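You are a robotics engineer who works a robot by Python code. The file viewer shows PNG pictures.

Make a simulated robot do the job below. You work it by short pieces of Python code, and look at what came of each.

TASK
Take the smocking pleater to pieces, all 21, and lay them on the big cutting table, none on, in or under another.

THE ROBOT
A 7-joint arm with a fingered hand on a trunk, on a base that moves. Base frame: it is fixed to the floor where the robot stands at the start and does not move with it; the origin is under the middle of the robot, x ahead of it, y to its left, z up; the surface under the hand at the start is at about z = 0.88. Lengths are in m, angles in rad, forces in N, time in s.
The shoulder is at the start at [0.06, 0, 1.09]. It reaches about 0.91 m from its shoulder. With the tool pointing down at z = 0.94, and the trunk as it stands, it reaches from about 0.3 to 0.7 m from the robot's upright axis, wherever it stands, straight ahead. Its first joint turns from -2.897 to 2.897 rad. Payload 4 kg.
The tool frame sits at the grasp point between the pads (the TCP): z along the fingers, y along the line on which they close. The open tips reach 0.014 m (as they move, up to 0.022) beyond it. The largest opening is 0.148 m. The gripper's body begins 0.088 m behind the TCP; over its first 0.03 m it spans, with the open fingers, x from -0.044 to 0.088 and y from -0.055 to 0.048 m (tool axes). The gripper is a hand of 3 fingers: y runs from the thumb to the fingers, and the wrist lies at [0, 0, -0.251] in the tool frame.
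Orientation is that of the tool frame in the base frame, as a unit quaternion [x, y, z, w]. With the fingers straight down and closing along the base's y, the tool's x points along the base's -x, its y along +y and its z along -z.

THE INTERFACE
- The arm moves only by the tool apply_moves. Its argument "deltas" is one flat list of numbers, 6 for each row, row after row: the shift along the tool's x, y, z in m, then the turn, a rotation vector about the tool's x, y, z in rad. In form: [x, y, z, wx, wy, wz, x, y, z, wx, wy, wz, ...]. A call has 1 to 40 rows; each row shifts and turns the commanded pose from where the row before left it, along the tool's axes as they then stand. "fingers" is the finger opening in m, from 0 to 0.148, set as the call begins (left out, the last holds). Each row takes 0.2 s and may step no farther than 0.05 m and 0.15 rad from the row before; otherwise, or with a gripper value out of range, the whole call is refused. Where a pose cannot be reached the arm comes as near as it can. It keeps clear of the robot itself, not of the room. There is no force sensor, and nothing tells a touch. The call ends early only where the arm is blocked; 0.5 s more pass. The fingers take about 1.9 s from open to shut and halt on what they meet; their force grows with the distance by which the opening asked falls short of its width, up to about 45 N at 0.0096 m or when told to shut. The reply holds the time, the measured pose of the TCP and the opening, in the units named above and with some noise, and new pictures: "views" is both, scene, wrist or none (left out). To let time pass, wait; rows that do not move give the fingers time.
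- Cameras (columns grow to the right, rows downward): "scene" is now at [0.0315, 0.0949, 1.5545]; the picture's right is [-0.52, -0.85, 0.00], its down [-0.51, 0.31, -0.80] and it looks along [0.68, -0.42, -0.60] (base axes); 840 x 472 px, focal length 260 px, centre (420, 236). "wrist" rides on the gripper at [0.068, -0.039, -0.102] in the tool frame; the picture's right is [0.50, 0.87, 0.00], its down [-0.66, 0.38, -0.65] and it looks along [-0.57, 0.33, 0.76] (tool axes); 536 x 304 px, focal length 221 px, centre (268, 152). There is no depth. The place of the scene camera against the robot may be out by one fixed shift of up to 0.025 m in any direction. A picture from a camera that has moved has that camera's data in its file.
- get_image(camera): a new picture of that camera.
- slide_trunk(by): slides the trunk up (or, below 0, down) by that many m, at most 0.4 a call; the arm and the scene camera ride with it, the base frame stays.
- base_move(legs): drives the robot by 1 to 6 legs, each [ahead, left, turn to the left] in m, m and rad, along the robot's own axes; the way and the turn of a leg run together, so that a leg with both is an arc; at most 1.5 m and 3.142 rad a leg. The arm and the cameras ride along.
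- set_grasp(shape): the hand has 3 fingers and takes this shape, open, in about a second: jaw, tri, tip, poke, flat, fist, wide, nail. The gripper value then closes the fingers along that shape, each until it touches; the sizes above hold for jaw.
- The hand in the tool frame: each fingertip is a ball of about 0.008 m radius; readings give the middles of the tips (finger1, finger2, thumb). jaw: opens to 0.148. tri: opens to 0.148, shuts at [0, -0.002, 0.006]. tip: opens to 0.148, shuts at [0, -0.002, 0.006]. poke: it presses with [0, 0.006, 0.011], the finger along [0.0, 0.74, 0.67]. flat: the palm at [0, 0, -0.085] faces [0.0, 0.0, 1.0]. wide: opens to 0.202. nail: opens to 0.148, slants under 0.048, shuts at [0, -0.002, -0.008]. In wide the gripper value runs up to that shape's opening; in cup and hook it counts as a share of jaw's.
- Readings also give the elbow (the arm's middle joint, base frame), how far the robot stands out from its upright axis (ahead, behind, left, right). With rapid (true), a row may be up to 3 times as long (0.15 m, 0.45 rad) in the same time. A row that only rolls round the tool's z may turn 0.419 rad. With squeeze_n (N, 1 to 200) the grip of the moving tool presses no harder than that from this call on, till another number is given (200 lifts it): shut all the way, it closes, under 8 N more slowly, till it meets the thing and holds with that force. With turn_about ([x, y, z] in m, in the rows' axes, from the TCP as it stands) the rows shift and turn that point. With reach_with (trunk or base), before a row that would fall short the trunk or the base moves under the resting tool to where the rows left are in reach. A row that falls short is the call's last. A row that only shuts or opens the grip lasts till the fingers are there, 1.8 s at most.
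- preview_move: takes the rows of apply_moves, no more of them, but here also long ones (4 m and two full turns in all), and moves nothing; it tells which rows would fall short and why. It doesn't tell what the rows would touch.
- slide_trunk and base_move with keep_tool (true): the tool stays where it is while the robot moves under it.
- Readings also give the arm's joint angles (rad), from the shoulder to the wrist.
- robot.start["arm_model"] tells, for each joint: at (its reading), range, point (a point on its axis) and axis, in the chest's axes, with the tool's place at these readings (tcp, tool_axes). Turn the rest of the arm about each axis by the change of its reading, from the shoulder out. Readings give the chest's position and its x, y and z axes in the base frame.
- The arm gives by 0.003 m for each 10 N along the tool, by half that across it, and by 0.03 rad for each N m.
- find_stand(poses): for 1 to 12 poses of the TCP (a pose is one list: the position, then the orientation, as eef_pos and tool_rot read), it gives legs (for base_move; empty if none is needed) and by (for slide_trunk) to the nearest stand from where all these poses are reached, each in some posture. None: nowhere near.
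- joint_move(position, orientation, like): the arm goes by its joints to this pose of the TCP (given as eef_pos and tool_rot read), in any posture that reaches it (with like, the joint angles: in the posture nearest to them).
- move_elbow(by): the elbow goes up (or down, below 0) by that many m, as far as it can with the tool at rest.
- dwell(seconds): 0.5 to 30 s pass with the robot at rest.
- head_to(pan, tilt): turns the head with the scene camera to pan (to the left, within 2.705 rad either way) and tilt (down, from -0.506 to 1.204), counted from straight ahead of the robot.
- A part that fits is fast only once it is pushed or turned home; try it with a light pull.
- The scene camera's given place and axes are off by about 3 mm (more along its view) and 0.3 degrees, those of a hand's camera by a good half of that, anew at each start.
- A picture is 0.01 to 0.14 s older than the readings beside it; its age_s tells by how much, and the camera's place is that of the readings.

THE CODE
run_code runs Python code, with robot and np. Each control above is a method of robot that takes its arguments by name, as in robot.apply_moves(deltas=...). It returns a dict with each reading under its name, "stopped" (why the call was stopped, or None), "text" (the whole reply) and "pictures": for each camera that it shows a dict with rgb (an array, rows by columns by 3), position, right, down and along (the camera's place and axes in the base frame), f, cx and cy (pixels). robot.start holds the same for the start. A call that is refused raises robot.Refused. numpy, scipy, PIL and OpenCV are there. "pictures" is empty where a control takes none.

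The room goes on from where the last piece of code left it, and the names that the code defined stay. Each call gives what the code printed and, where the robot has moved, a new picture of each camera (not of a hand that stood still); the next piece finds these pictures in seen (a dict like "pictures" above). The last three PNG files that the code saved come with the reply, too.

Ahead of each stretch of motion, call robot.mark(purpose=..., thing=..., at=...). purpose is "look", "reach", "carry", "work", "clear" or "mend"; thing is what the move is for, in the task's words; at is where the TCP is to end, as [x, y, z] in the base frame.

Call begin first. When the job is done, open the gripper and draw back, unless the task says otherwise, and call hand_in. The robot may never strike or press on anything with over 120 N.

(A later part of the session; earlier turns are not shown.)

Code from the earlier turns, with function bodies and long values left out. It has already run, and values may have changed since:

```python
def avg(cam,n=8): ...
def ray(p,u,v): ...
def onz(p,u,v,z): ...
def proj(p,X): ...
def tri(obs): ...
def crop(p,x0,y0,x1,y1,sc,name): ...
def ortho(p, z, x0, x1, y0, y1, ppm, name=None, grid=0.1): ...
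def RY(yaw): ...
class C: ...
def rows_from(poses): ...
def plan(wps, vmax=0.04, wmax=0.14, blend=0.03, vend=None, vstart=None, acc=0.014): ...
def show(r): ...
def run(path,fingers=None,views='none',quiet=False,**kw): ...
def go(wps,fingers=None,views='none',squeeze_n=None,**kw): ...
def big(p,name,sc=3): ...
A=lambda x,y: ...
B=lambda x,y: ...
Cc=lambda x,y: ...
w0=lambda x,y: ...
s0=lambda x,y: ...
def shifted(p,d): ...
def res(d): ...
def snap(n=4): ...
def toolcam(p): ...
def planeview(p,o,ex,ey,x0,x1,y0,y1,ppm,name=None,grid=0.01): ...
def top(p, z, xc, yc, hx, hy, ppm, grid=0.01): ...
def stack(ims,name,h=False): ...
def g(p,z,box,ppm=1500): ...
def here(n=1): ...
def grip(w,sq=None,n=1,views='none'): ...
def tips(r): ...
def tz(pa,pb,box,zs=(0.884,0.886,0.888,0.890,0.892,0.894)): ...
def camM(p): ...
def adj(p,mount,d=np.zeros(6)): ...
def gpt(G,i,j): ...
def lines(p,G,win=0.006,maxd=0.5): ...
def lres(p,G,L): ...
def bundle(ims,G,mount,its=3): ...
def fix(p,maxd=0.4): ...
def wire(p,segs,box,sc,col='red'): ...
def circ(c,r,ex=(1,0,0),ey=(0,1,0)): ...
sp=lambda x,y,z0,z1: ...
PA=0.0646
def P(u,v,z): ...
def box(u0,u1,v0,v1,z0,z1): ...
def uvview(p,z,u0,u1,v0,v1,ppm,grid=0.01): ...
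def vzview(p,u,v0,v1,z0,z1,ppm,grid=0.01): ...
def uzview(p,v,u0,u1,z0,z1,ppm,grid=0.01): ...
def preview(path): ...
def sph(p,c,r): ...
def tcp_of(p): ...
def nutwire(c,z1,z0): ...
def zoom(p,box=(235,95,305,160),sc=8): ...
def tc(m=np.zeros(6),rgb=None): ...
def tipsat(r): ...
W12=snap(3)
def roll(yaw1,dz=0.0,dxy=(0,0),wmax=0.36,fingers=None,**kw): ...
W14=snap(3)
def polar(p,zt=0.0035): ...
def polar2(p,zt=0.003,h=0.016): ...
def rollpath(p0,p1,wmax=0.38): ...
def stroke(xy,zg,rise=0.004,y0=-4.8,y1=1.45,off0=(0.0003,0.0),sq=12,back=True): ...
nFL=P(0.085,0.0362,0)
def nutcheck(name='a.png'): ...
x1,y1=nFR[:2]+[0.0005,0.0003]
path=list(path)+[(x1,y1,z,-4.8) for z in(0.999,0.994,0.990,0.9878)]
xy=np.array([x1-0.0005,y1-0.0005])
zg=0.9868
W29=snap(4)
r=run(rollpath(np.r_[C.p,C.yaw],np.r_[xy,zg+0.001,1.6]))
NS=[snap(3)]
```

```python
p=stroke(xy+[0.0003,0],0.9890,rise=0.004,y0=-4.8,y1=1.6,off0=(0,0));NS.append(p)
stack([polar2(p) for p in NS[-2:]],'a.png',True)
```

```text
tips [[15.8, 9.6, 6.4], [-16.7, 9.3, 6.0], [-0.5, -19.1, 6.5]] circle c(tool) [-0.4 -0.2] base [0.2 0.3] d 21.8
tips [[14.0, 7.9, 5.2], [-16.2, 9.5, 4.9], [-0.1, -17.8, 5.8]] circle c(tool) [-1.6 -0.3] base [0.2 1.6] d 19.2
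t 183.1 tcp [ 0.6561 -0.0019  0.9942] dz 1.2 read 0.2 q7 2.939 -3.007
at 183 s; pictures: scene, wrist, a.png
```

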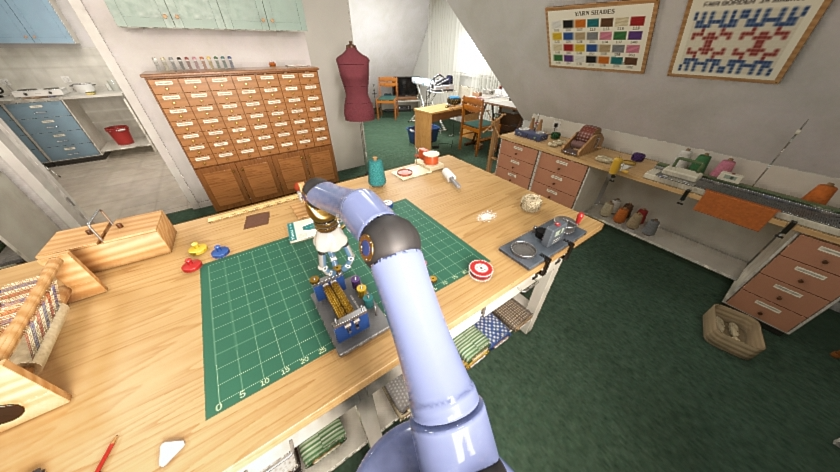

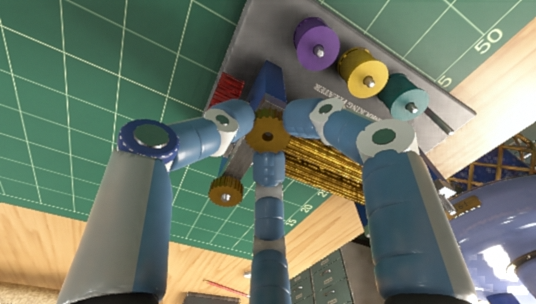

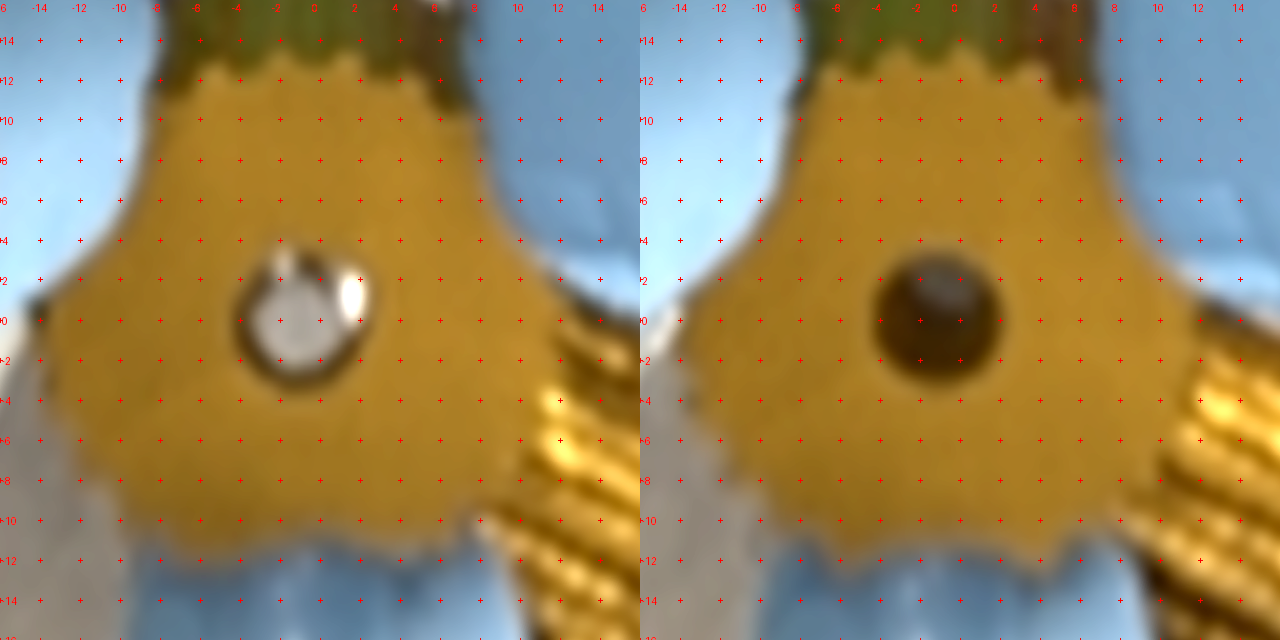

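```python
def chain(*segs):
    # each seg: list of rows, or dict(wps=..., **plan args); returns rows
    s=(C.p.copy(),C.yaw);out=[]
    for sg in segs:
        rows=list(plan(**sg)) if isinstance(sg,dict) else [np.array(w,float) for w in sg]
        out+=rows;C.p,C.yaw=np.array(rows[-1][:3]),float(rows[-1][3])
    C.p,C.yaw=s;return out
x0,y0=C.p[:2];x,y=0.545,-0.17
robot.mark(purpose='carry',thing='far right thumb nut',at=[x,y,0.897])
path=chain([(x0,y0,z,1.6) for z in(0.996,1.0,1.006,1.013)],dict(wps=[(x0,y0,1.026,1.5),(0.60,-0.11,1.015,0.0),(x,y,0.98,-1.0),(x,y,0.912,-1.6),(x,y,0.8965,-1.6)],blend=[0.01,0.05,0.05,0.004],wmax=0.147,vstart=0.01,vend=0.003,acc=0.009))
r=run(path);tips(r)
p=snap(2);t=tcp_of(p)[0];print(t)
robot.mark(purpose='clear',thing='far right thumb nut',at=[x,y,0.8975])
r=run([(x,y,0.8972,C.yaw)]*2,fingers=0.038);tips(r)
W30=snap(2);big(W30,'b.png',2)
x1,y1=nFL[:2]
path=chain(dict(wps=[(x,y,0.94,C.yaw),(0.58,-0.10,1.022,-2.9),(x1,y1,1.022,-4.5),(x1,y1,1.006,-4.7)],wmax=0.147,blend=[0.02,0.06,0.012],acc=0.02,vend=0.012,vstart=0.008),[(x1,y1,z,-4.7) for z in(0.999,0.994,0.990,0.987)])
robot.mark(purpose='reach',thing='far left thumb nut',at=[x1,y1,0.987])
r=run(path,fingers=0.038)
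W31=nutcheck()
```

```text
t 189.8 pos [0.5447, -0.1711, 0.8978] err [-0.3 -1.1  1.3] rot err [-0.    -0.003  0.007] w 0.0216 q [0.206, 0.695, -0.19, 1.578, 0.161, 0.881, -0.429] stop None
tips [[15.9, 8.3, 4.8], [-16.6, 8.5, 5.9], [-0.3, -19.5, 6.8]] circle c(tool) [-0.4 -0.8] base [-0.8 -0.4] d 21.4
[ 0.5454 -0.1712  0.8977]
t 191.4 pos [0.5456, -0.1699, 0.8977] err [0.6 0.1 0.5] rot err [-0.    -0.003  0.007] w 0.037 q [0.204, 0.695, -0.19, 1.576, 0.161, 0.883, -0.429] stop None
tips [[24.0, 12.9, 6.1], [-22.7, 12.4, 6.2], [-0.8, -27.4, 6.5]] circle c(tool) [ 0.8 -0.6] base [-0.6  0.8] d 37.7
t 197.3 pos [0.6509, 0.0709, 0.9877] err [-0.8  0.8  0.7] rot err [-0.004 -0.001  0.005] w 0.037 q [-0.456, 0.937, -0.744, 1.005, 0.585, 1.386, 2.962] stop None
tcp [0.6512 0.0703 0.9875] 287
at 197 s; pictures: scene, wrist, b.png, a.png
```

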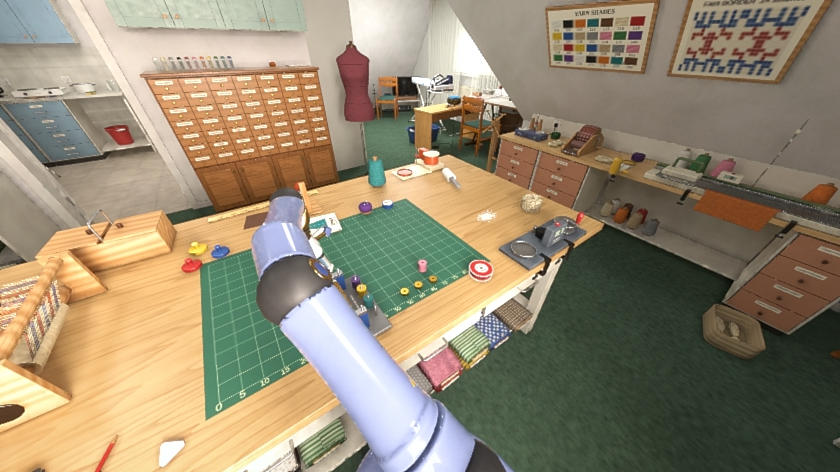

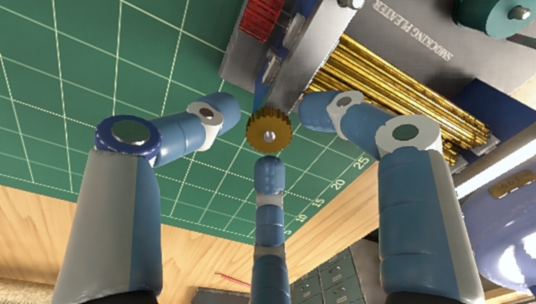

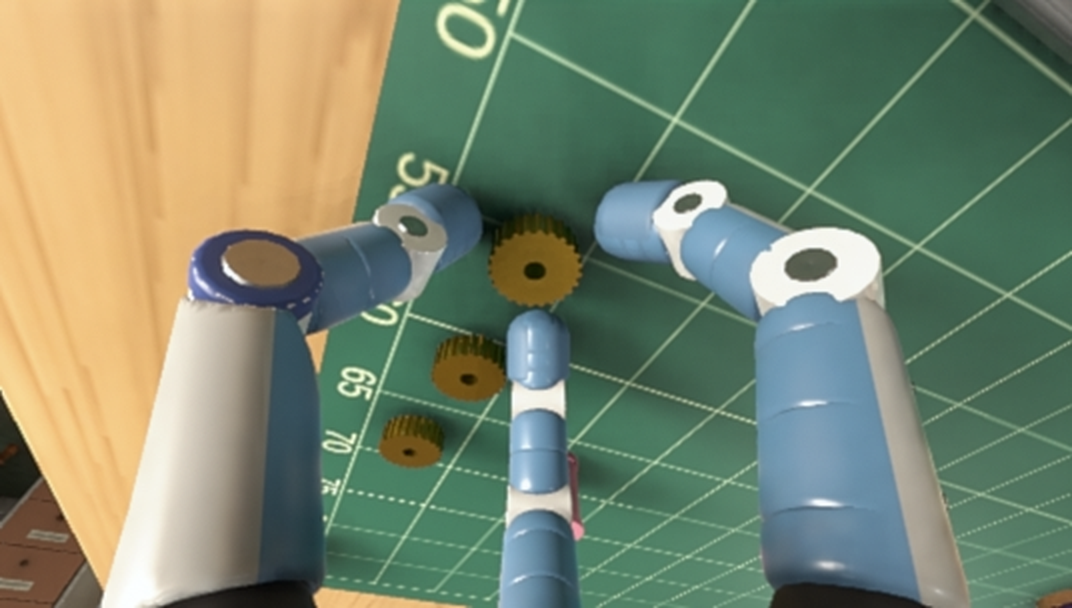

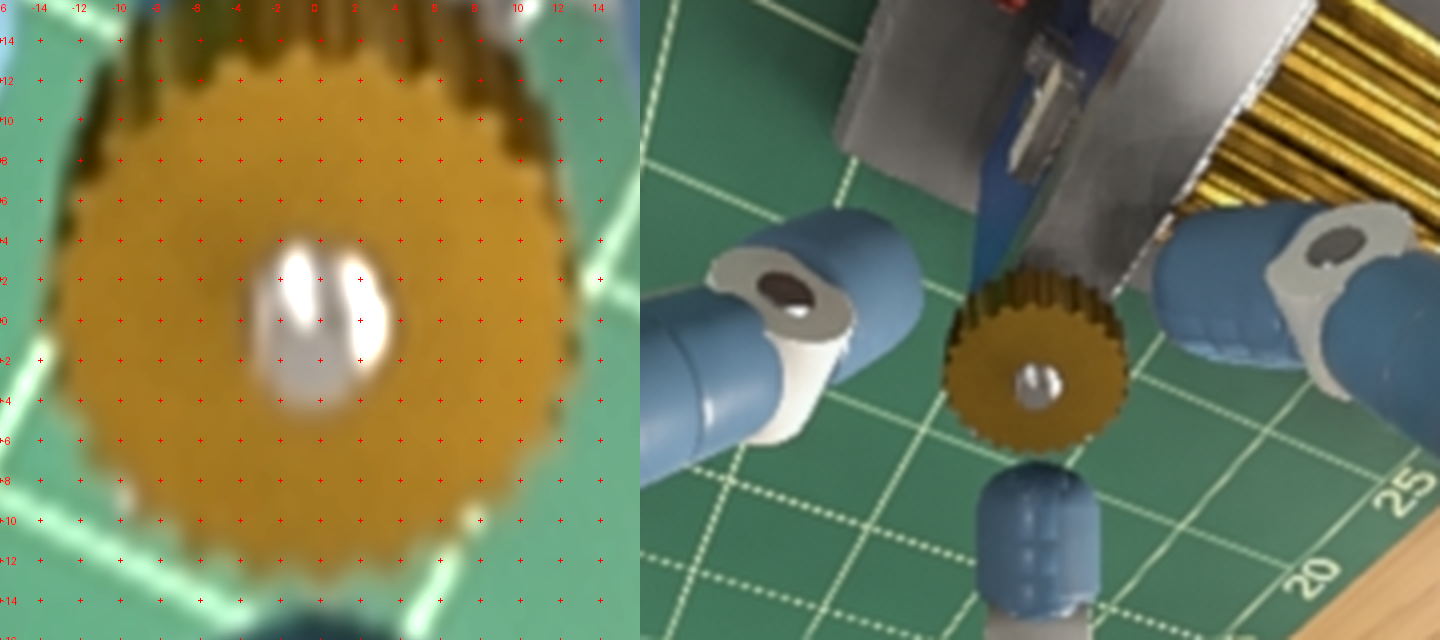

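```python
xy=np.array([x1,y1]);zg=0.987
robot.mark(purpose='work',thing='far left thumb nut',at=[xy[0],xy[1],0.992])
r=grip(0.0,12)
r=run(rollpath(np.r_[xy,zg,-4.7],np.r_[xy,zg+0.0003,-2.35]),quiet=True)
W32=snap(4);big(W32,'b.png')
r=run(rollpath(np.r_[C.p,C.yaw],np.r_[xy,zg+0.001,1.7]));tips(r)
NS=[snap(3)]
for z,rise in((0.9876,0.001),(0.9884,0.001),(0.9890,0.004)):
    NS.append(stroke(xy,z,rise=rise,y0=-4.7,y1=1.7,off0=(0,0)))
stack([polar2(p) for p in NS[1:]],'a.png',True)
```

```text
t 198.6 pos [0.6513, 0.071, 0.9877] err [-0.4  0.9  0.7] rot err [-0.004 -0.001  0.005] w 0.0211 q [-0.456, 0.937, -0.744, 1.004, 0.585, 1.386, 2.962] stop None
tips [[16.2, 9.1, 4.8], [-15.0, 8.3, 6.8], [-0.5, -19.2, 6.3]] circle c(tool) [ 0.8 -0.9] base [ 0.9 -0.8] d 20.7
t 203.7 pos [0.6515, 0.0727, 0.9874] err [-0.2  2.6 -0.6] rot err [-0.002  0.001  0.008] w 0.0208 q [0.108, 0.874, 0.482, 1.009, -0.377, 1.333, -2.972] stop None
tips [[17.2, 9.1, 5.2], [-13.8, 8.4, 6.6], [0.0, -17.6, 6.0]] circle c(tool) [1.9 0.1] base [ 0.2 -1.9] d 19.5
tips [[16.4, 9.2, 6.1], [-14.8, 8.6, 5.7], [0.0, -20.3, 6.0]] circle c(tool) [ 1.  -1.5] base [ 1.6 -1. ] d 21.6
tips [[16.4, 9.2, 6.1], [-14.8, 8.6, 5.7], [0.0, -20.3, 6.0]] circle c(tool) [ 1.  -1.5] base [ 1.7 -0.8] d 21.6
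t 214.9 tcp [0.6509 0.07   0.9889] dz 0.3 read -0.2 q7 2.95 -2.974
tips [[16.1, 9.4, 3.6], [-14.3, 8.8, 6.1], [-0.4, -17.6, 6.0]] circle c(tool) [1.1 0. ] base [-0.  -1.1] d 19.4
tips [[16.1, 9.4, 3.6], [-15.4, 8.5, 6.2], [-0.4, -17.6, 6.0]] circle c(tool) [0.6 0.3] base [-0.3 -0.6] d 19.9
t 225.9 tcp [0.6516 0.0694 0.9909] dz 1.5 read 0.4 q7 2.95 -2.978
tips [[16.3, 8.6, 4.2], [-14.7, 9.0, 6.8], [0.2, -17.9, 4.5]] circle c(tool) [ 0.7 -0.1] base [ 0.1 -0.7] d 19.7
tips [[15.7, 7.5, 4.7], [-14.7, 9.0, 6.8], [0.2, -17.9, 4.5]] circle c(tool) [ 0.1 -0.4] base [ 0.4 -0. ] d 19.0
t 237.1 tcp [0.6512 0.0701 0.9955] dz 2.5 read 1.3 q7 2.953 -2.979
at 237 s; pictures: scene, wrist, b.png, a.png
```

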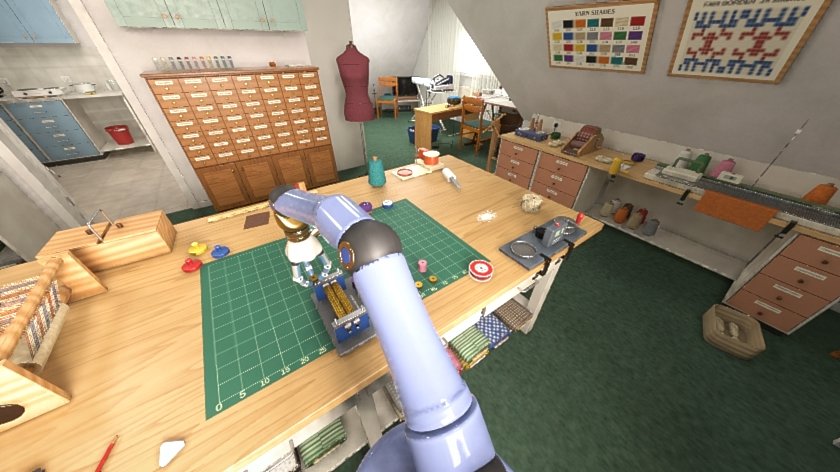

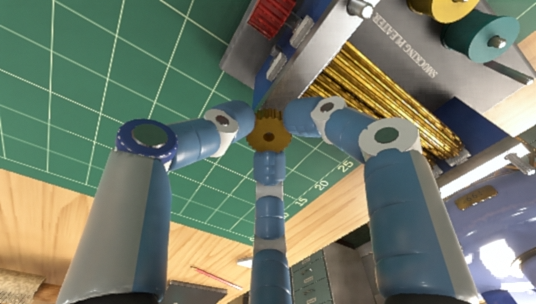

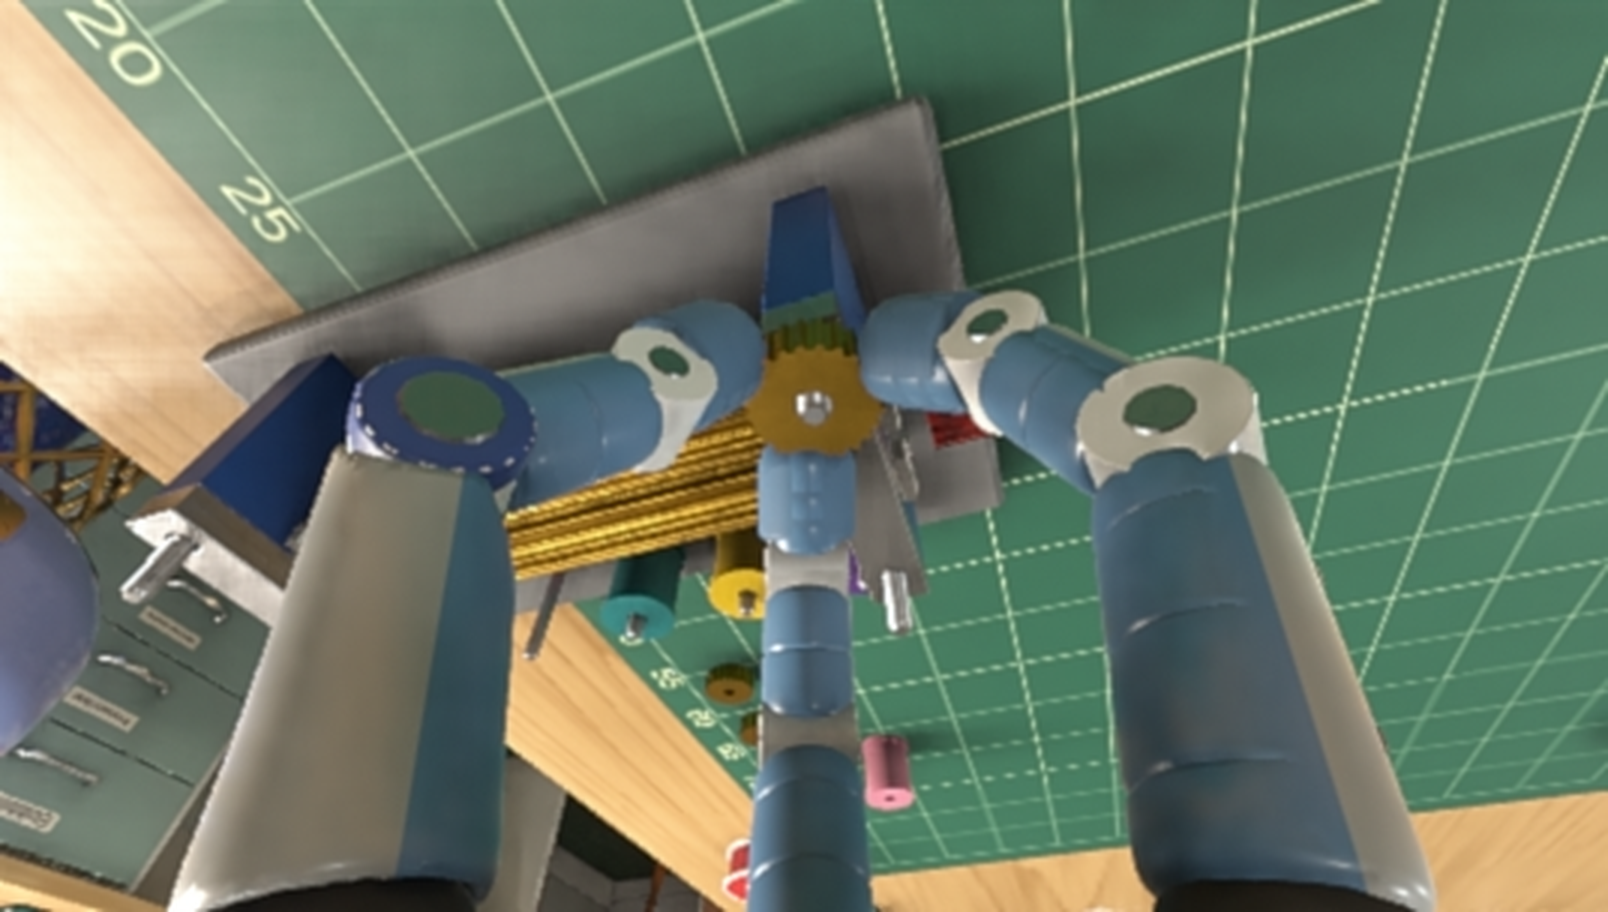

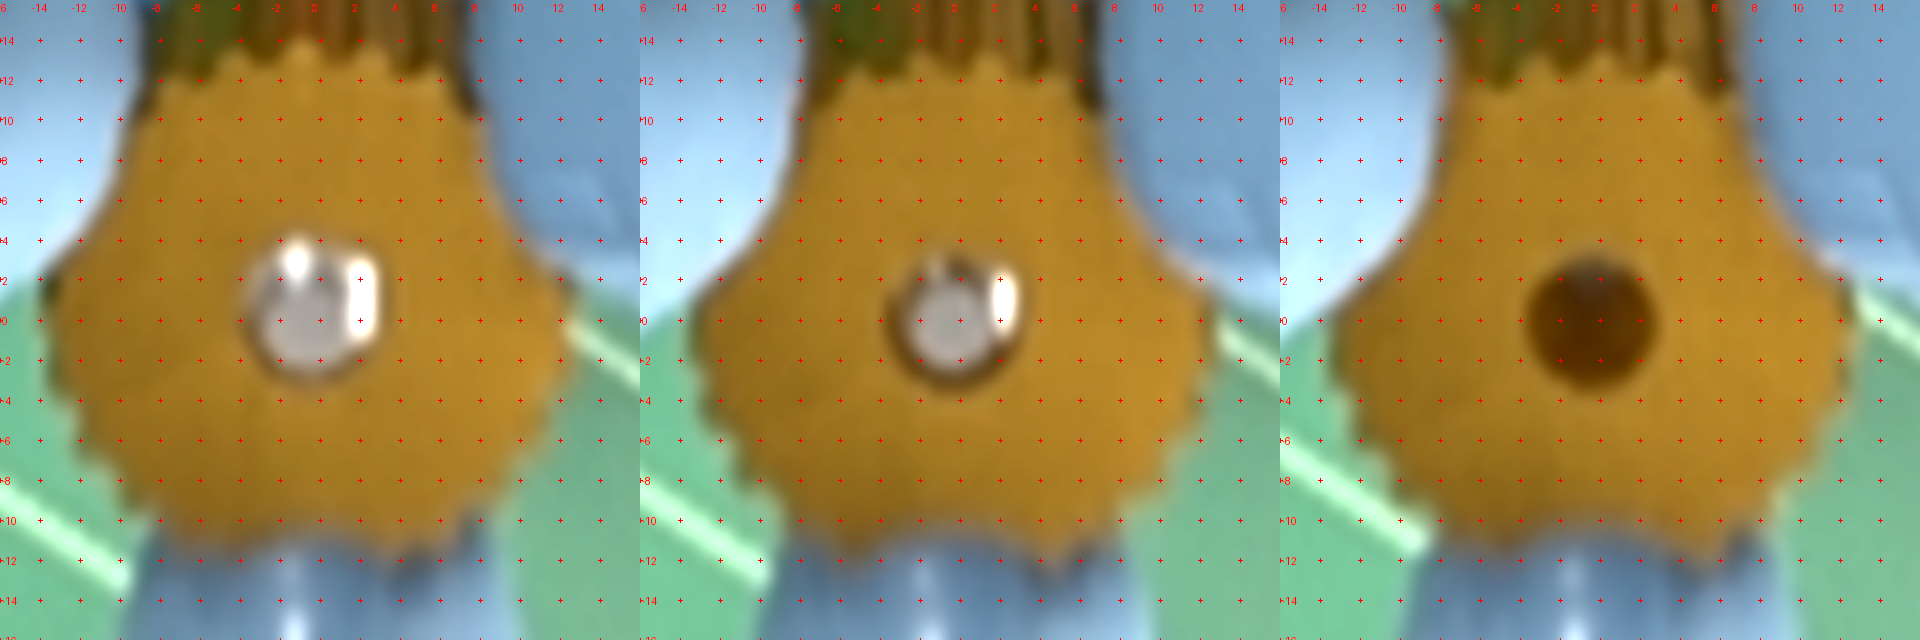

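```python
C.p=C.p+np.array([0,0,0.0012])
x0,y0=C.p[:2];x,y=0.545,-0.335
robot.mark(purpose='carry',thing='far left thumb nut',at=[x,y,0.897])
path=chain([(x0,y0,z,1.7) for z in(0.997,1.001,1.007,1.014)],dict(wps=[(x0,y0,1.028,1.65),(0.61,-0.10,1.025,0.9),(x,y,0.98,-0.3),(x,y,0.912,-0.6),(x,y,0.8965,-0.6)],blend=[0.01,0.05,0.05,0.004],wmax=0.147,vstart=0.01,vend=0.003,acc=0.009))
r=run(path);tips(r)
p=snap(2);t=tcp_of(p)[0];print(t)
robot.mark(purpose='clear',thing='far left thumb nut',at=[x,y,0.8975])
r=run([(x,y,0.8972,C.yaw)]*2,fingers=0.038);tips(r)
stack([vzview(W14,-0.0930,-0.05,0.05,0.89,0.98,9000,0.005),vzview(W14,-0.0985,-0.05,0.05,0.89,0.98,9000,0.005)],'a.png',True)
stack([vzview(W29,0.0930,-0.05,0.05,0.89,0.98,9000,0.005),vzview(W29,0.0985,-0.05,0.05,0.89,0.98,9000,0.005)],'b.png',True)
stack([uvview(W12,0.958,-0.11,-0.05,-0.04,0.04,10000,0.005),uvview(W14,0.958,-0.11,-0.05,-0.04,0.04,10000,0.005),uvview(W29,0.958,0.06,0.12,-0.04,0.04,10000,0.005)],'c.png',True)
```

```text
t 242.4 pos [0.5454, -0.3351, 0.8967] err [ 0.4 -0.1  0.2] rot err [-0.001  0.003  0.01 ] w 0.0224 q [0.578, 0.911, -0.051, 1.152, 0.045, 1.082, -1.609] stop None
tips [[16.4, 8.5, 4.7], [-16.1, 9.2, 6.1], [0.2, -17.9, 4.5]] circle c(tool) [-0.   0.4] base [0.3 0.3] d 20.6
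[ 0.5453 -0.3364  0.8971]
t 243.7 pos [0.5454, -0.3351, 0.8963] err [ 0.4 -0.1 -0.9] rot err [0.001 0.002 0.003] w 0.0385 q [0.578, 0.911, -0.052, 1.154, 0.047, 1.08, -1.606] stop None
tips [[23.4, 13.0, 4.8], [-24.6, 13.0, 5.9], [-0.4, -26.3, 5.7]] circle c(tool) [-0.6  0.7] base [0.9 0.2] d 38.0
at 244 s; pictures: scene, wrist, a.png, b.png, c.png
```

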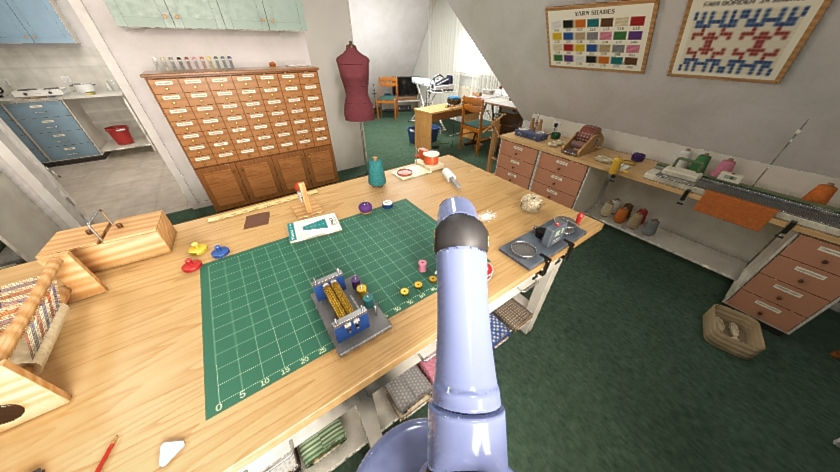

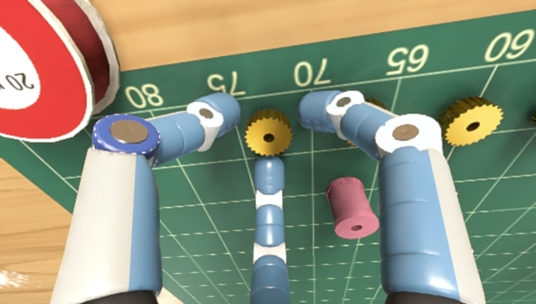

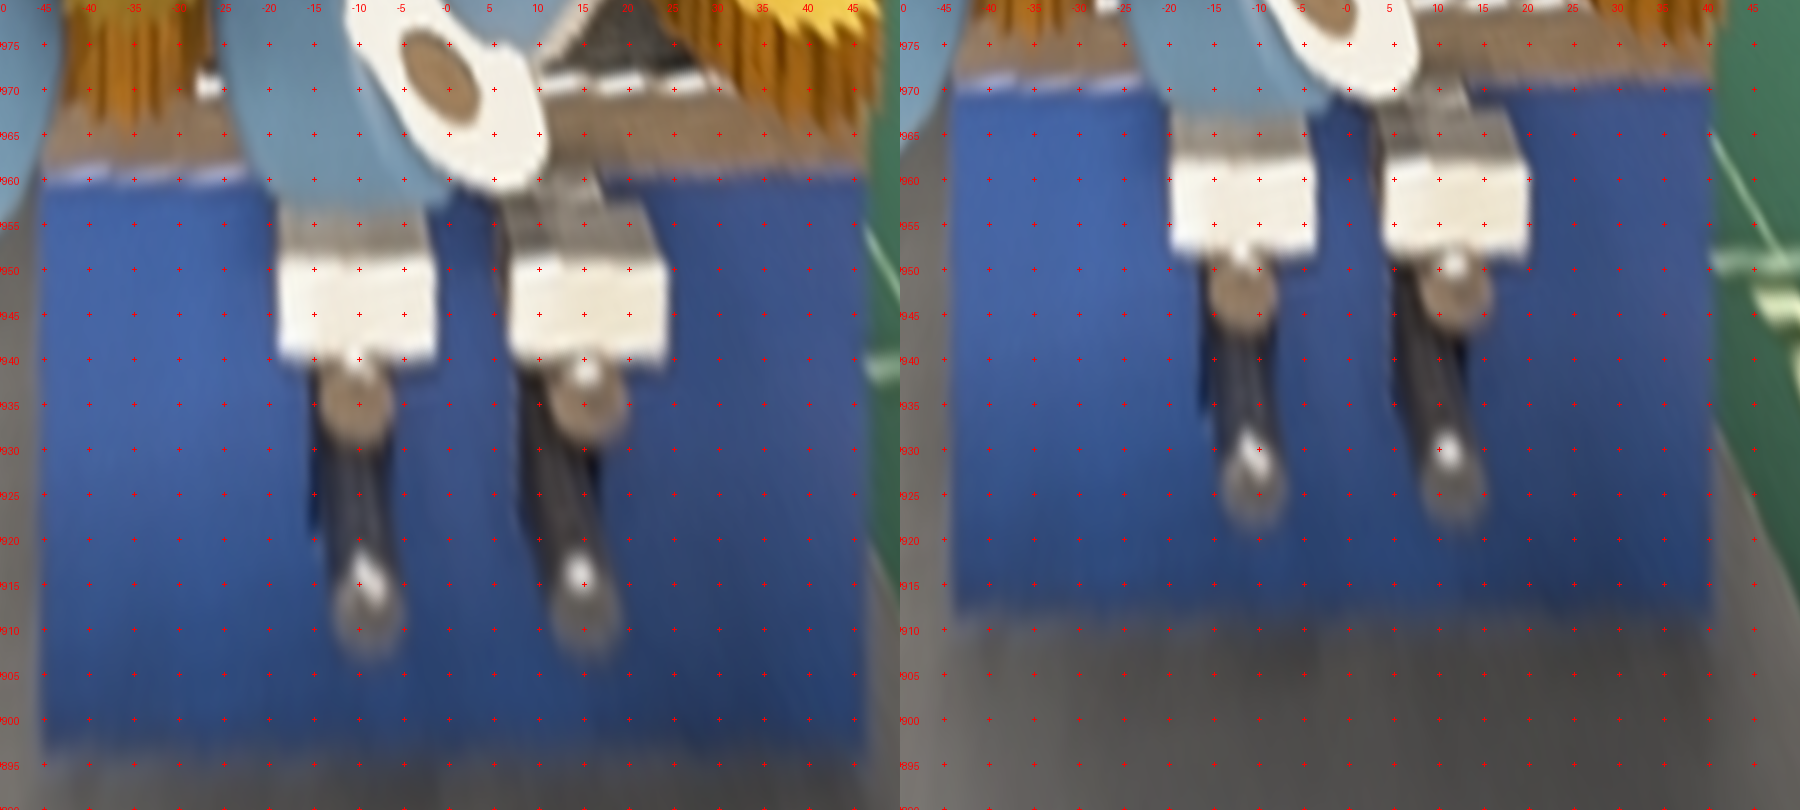

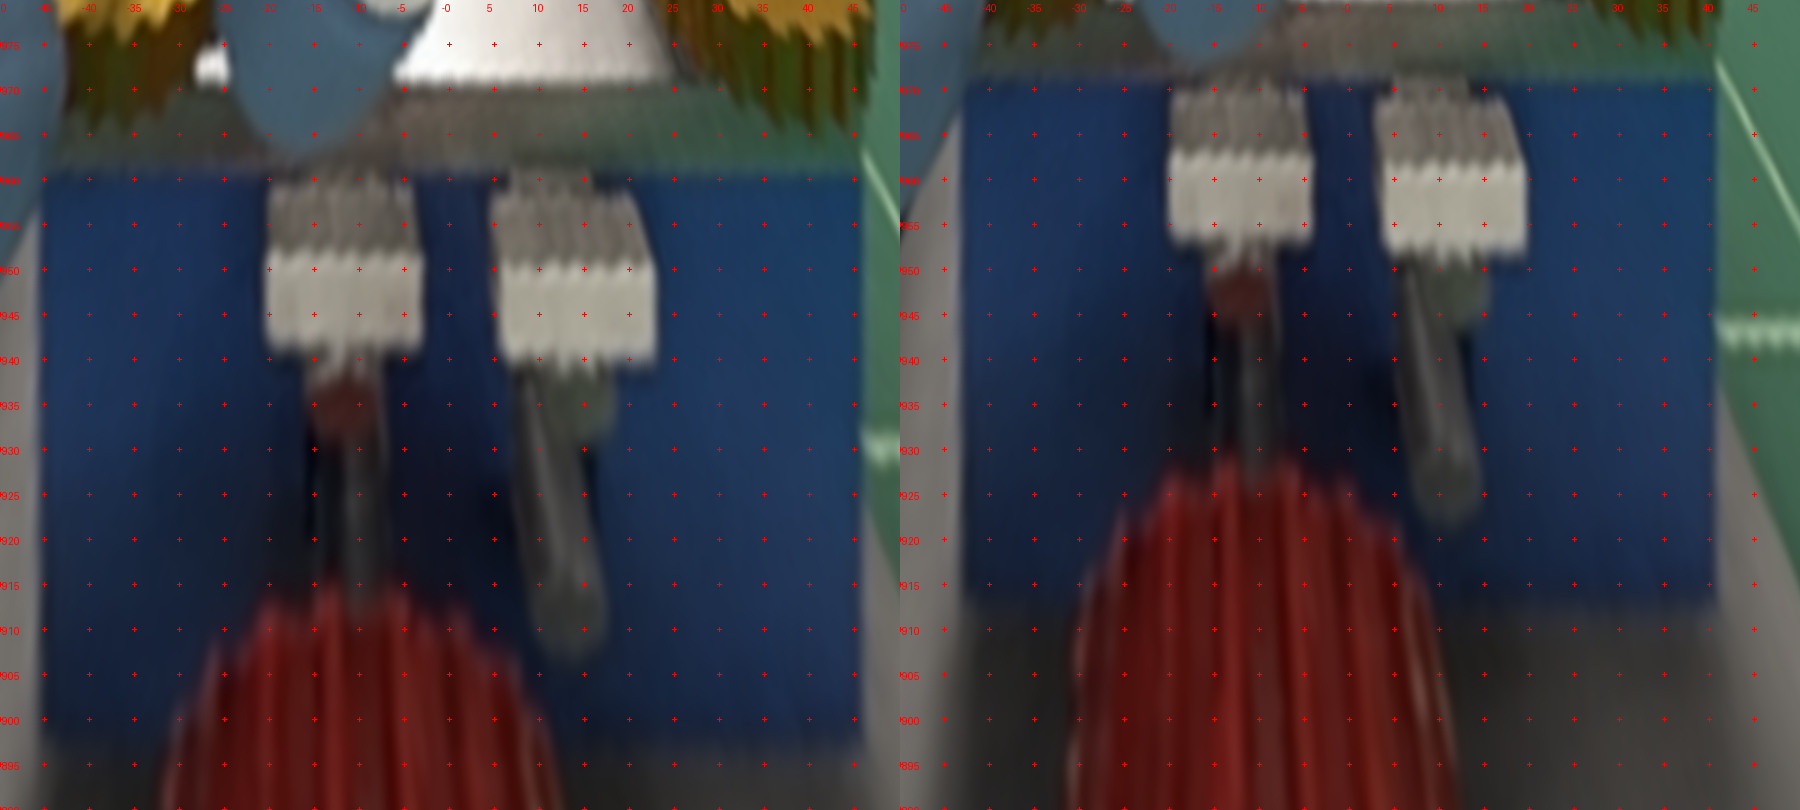

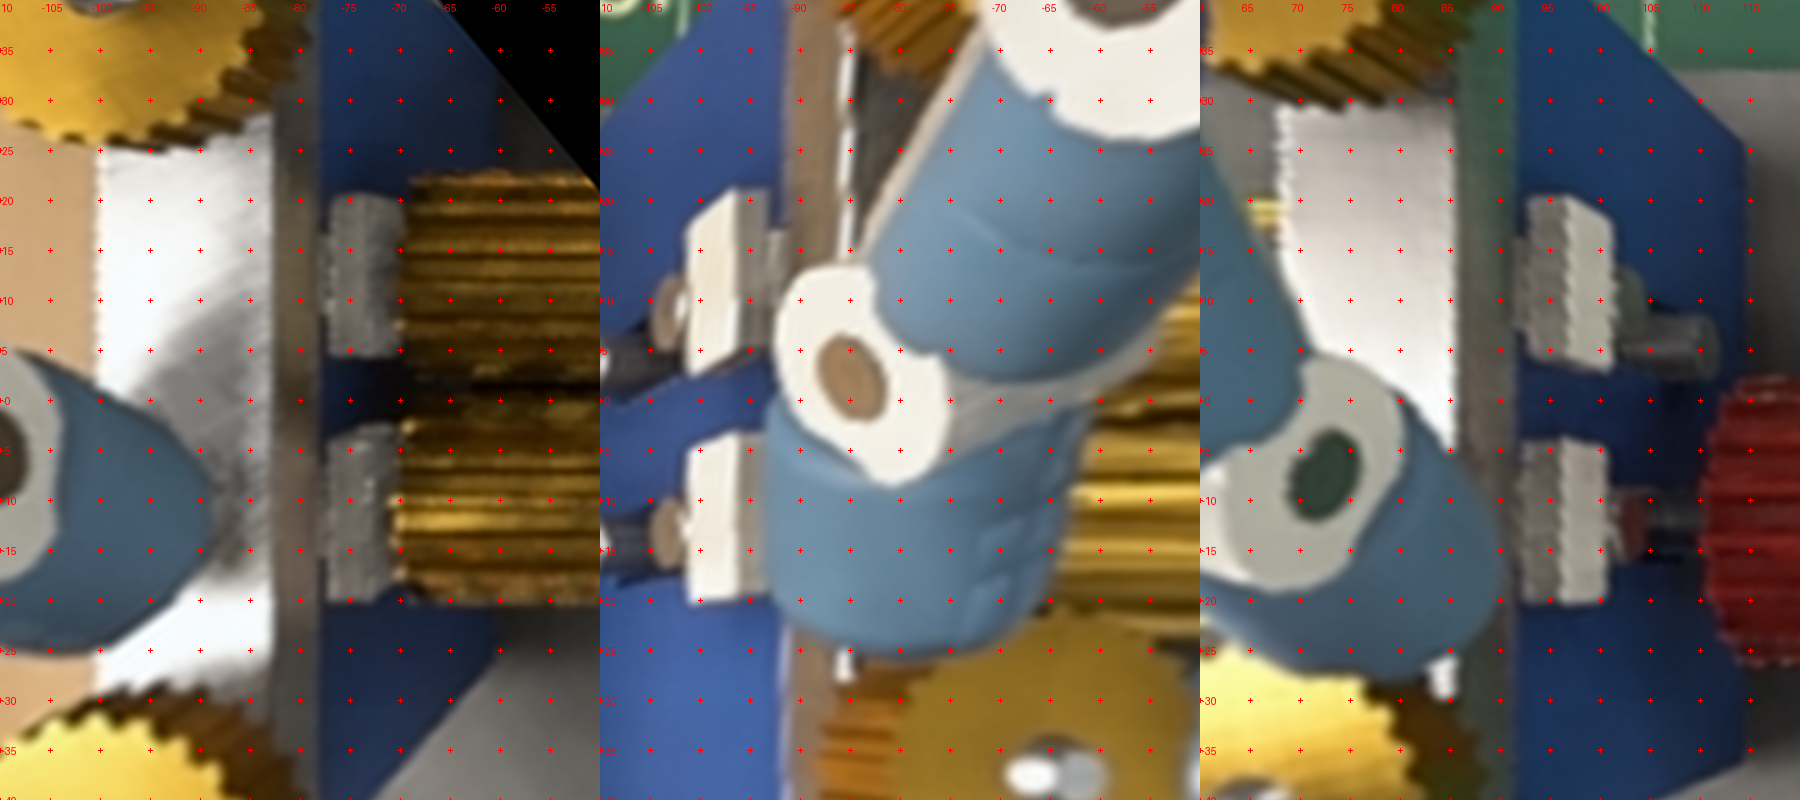

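```python
YB=PA-np.pi/2
b=P(-0.085+0.0045,0,0);x0,y0=C.p[:2]
robot.mark(purpose='reach',thing='near clamp bar',at=[b[0],b[1],0.9745])
path=chain(dict(wps=[(x0,y0,0.94,C.yaw),(0.51,-0.13,1.02,-1.1),(b[0],b[1],1.02,YB),(b[0],b[1],0.985,YB)],wmax=0.147,blend=[0.02,0.06,0.02],acc=0.012,vend=0.005,vstart=0.008))
r=run(path,fingers=0.044);tips(r)
W33=snap(3);print(tcp_of(W33)[0]);q=fix(W33)
wire(q,box(-0.093,-0.077,-0.046,0.046,0.961,0.971),(140,20,420,220),5).save('a.png')
```

```text
t 247.1 pos [0.4879, 0.0227, 0.984] err [-1.  -0.6 -1. ] rot err [-0.     0.003  0.008] w 0.0444 q [-0.134, 0.337, -0.098, 1.862, 0.04, 0.948, -0.052] stop None
tips [[26.2, 15.4, 5.6], [-25.6, 15.0, 6.3], [-0.8, -30.2, 5.8]] circle c(tool) [ 0.4 -0.1] base [-0.2  0.4] d 44.2
[0.4871 0.0224 0.985 ]
at 247 s; pictures: scene, wrist, a.png
```

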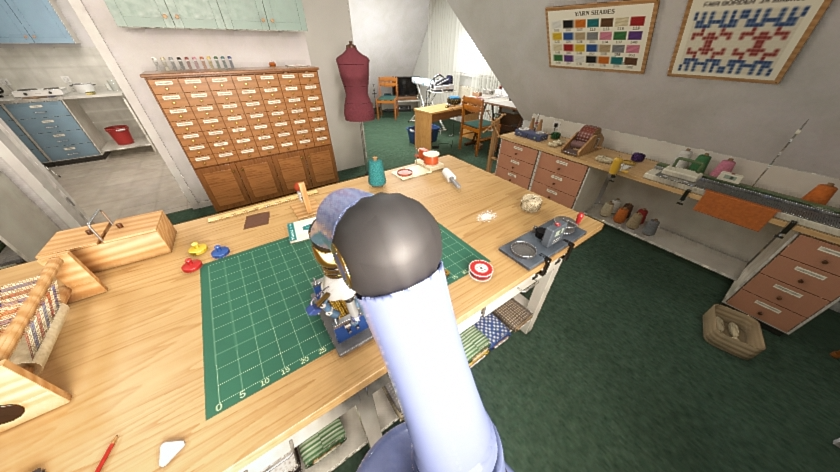

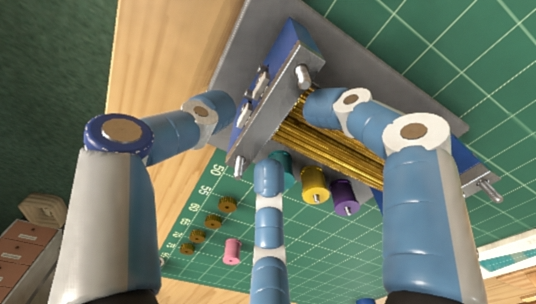

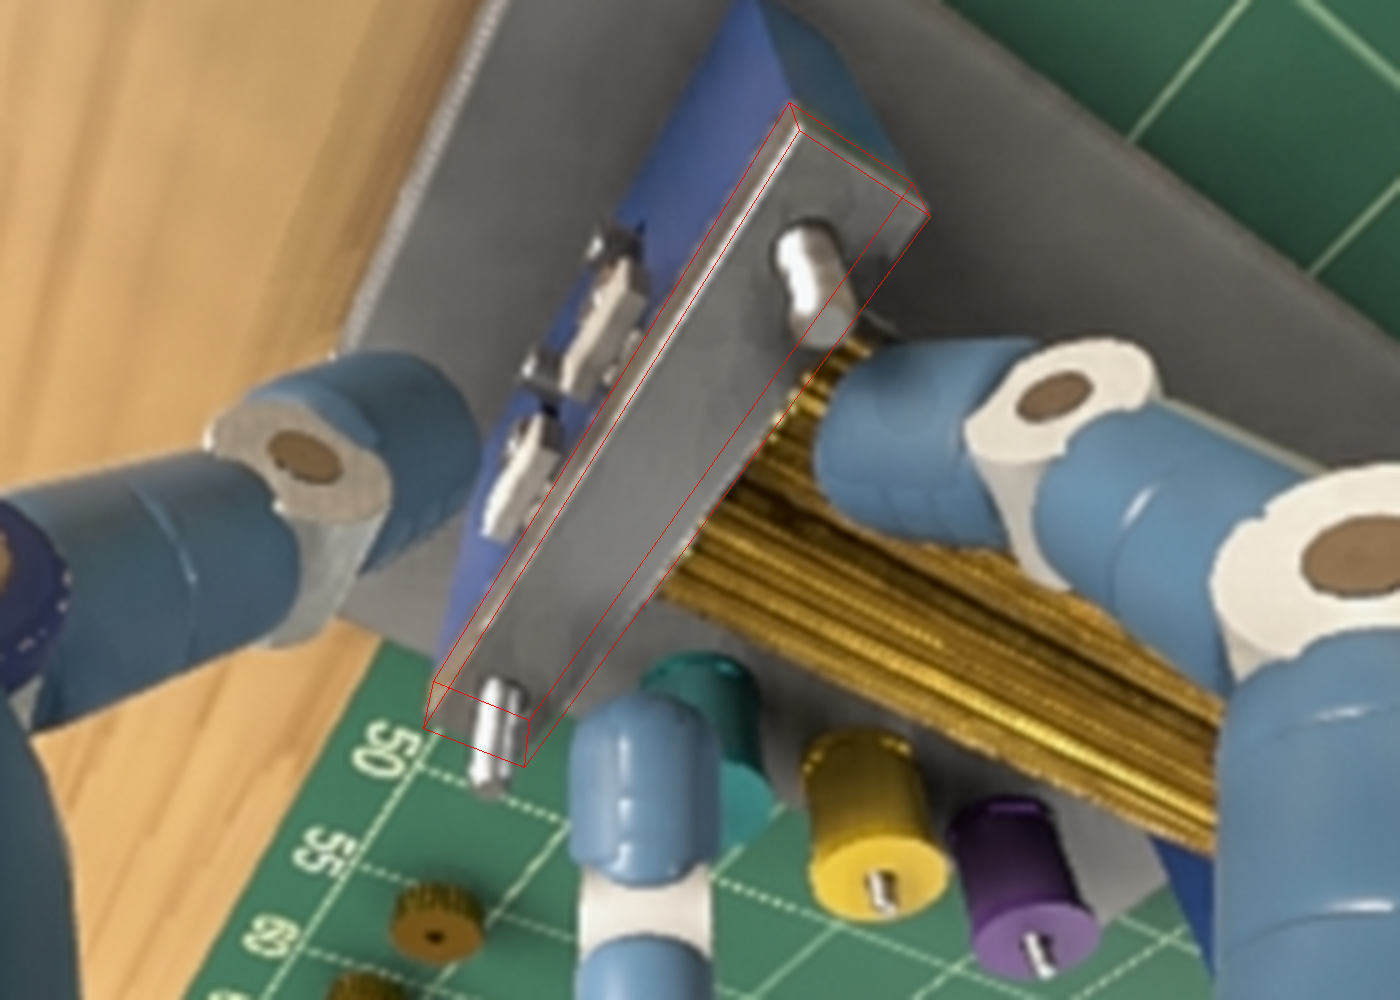

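```python
x,y=b[0]+0.0015,b[1]+0.0007
r=run([(x,y,z,YB) for z in(0.981,0.977,0.9748,0.9748)])
r=grip(0.0,12)
W34=snap(3);print(tcp_of(W34)[0]);q=fix(W34)
wire(q,box(-0.093,-0.077,-0.046,0.046,0.961,0.971),(140,20,420,220),5).save('a.png')
```

```text
t 248.1 pos [0.4891, 0.023, 0.9747] err [-1.3 -1.  -0.1] rot err [-0.     0.003  0.008] w 0.0444 q [-0.134, 0.358, -0.096, 1.868, 0.042, 0.923, -0.054] stop None
t 249.6 pos [0.4894, 0.0231, 0.9748] err [-1.  -0.9  0. ] rot err [-0.     0.003  0.008] w 0.0223 q [-0.134, 0.358, -0.096, 1.868, 0.042, 0.923, -0.052] stop None
tips [[14.9, 8.7, 5.6], [-18.1, 9.7, 6.5], [0.0, -20.5, 6.2]] circle c(tool) [-1.9 -1.1] base [-1. -2.] d 22.9
[0.4893 0.0231 0.975 ]
at 250 s; pictures: scene, wrist, a.png
```

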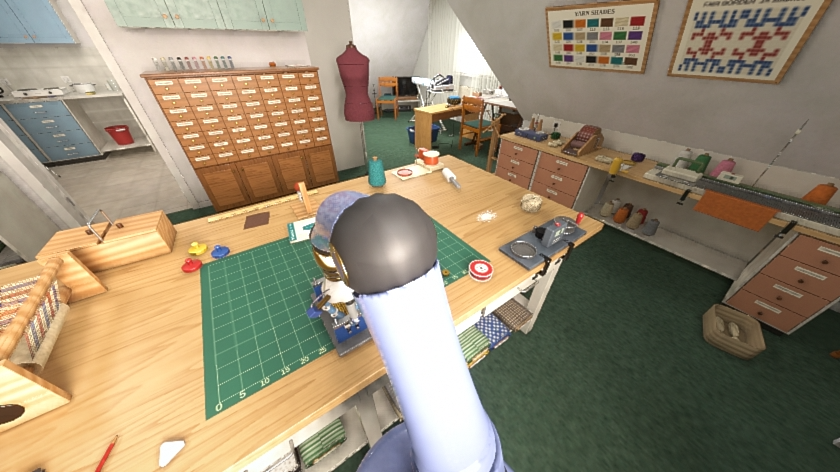

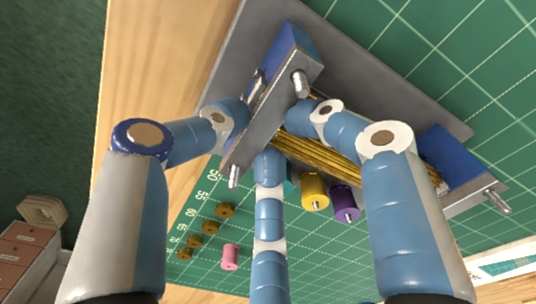

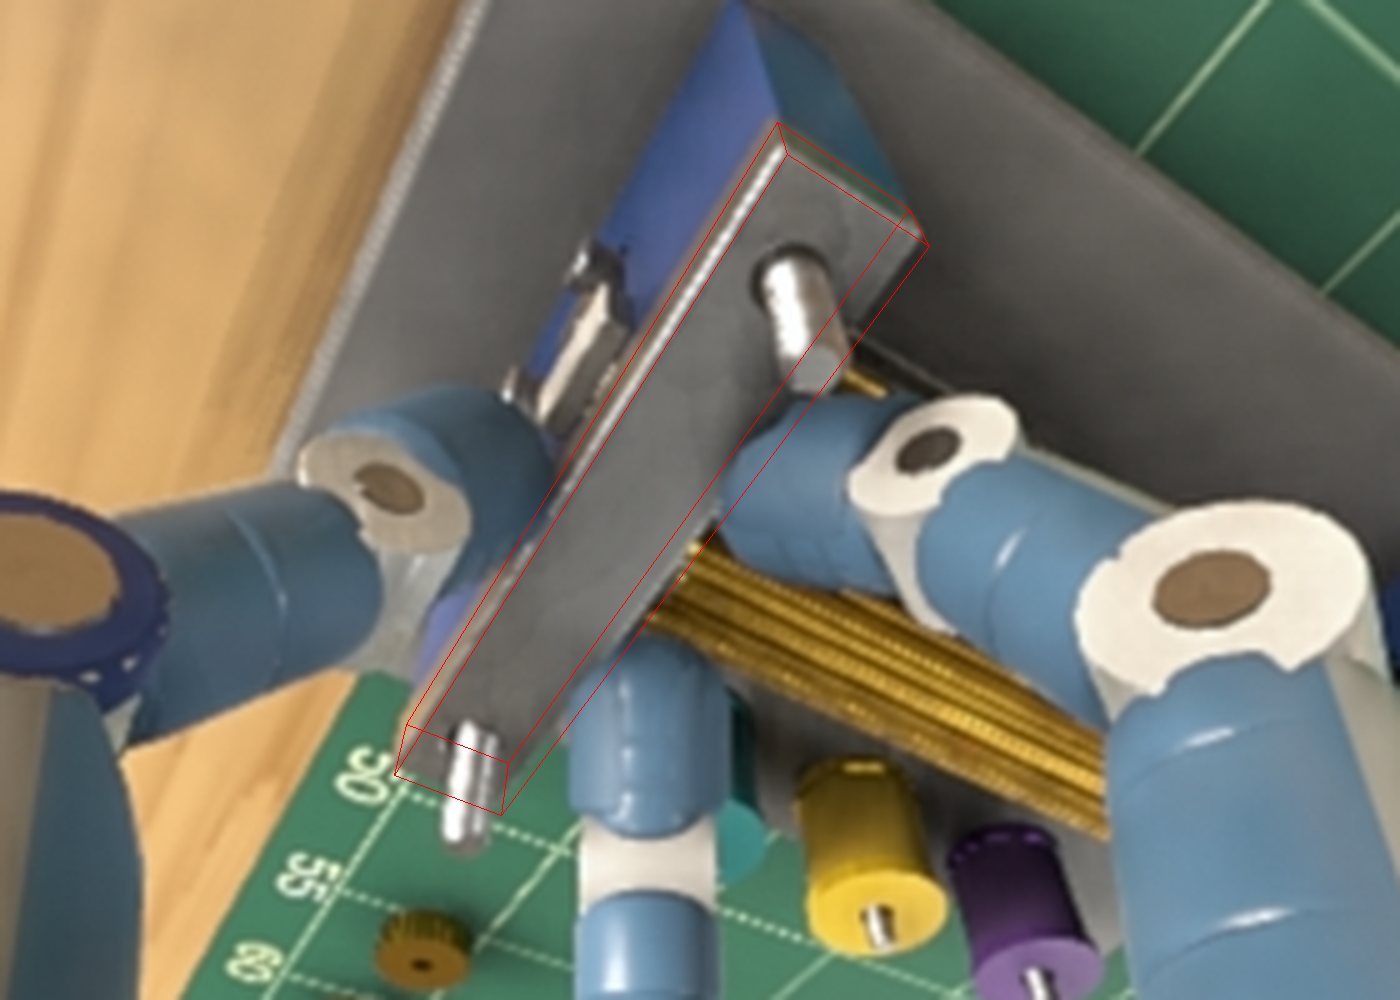

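```python
robot.mark(purpose='carry',thing='near clamp bar',at=[0.425,0.20,0.897])
r=run([(x,y,z,YB) for z in(0.9765,0.979,0.982,0.985,0.988,0.990)]);tips(r)
W35=snap(3);print(tcp_of(W35)[0]);zoom(W35,(140,20,420,220),5).save('a.png')
```

```text
t 251.3 pos [0.4896, 0.0228, 0.9888] err [-0.8 -1.2 -1.2] rot err [-0.     0.003  0.008] w 0.0063 q [-0.134, 0.335, -0.098, 1.848, 0.038, 0.963, -0.052] stop None
tips [[3.5, 2.3, 6.1], [-11.3, 6.0, 6.7], [0.1, -14.1, 6.2]] circle c(tool) [-6.  -4.3] base [-3.9 -6.3] d 7.1
[0.489  0.0221 0.9899]
at 251 s; pictures: scene, wrist, a.png
```

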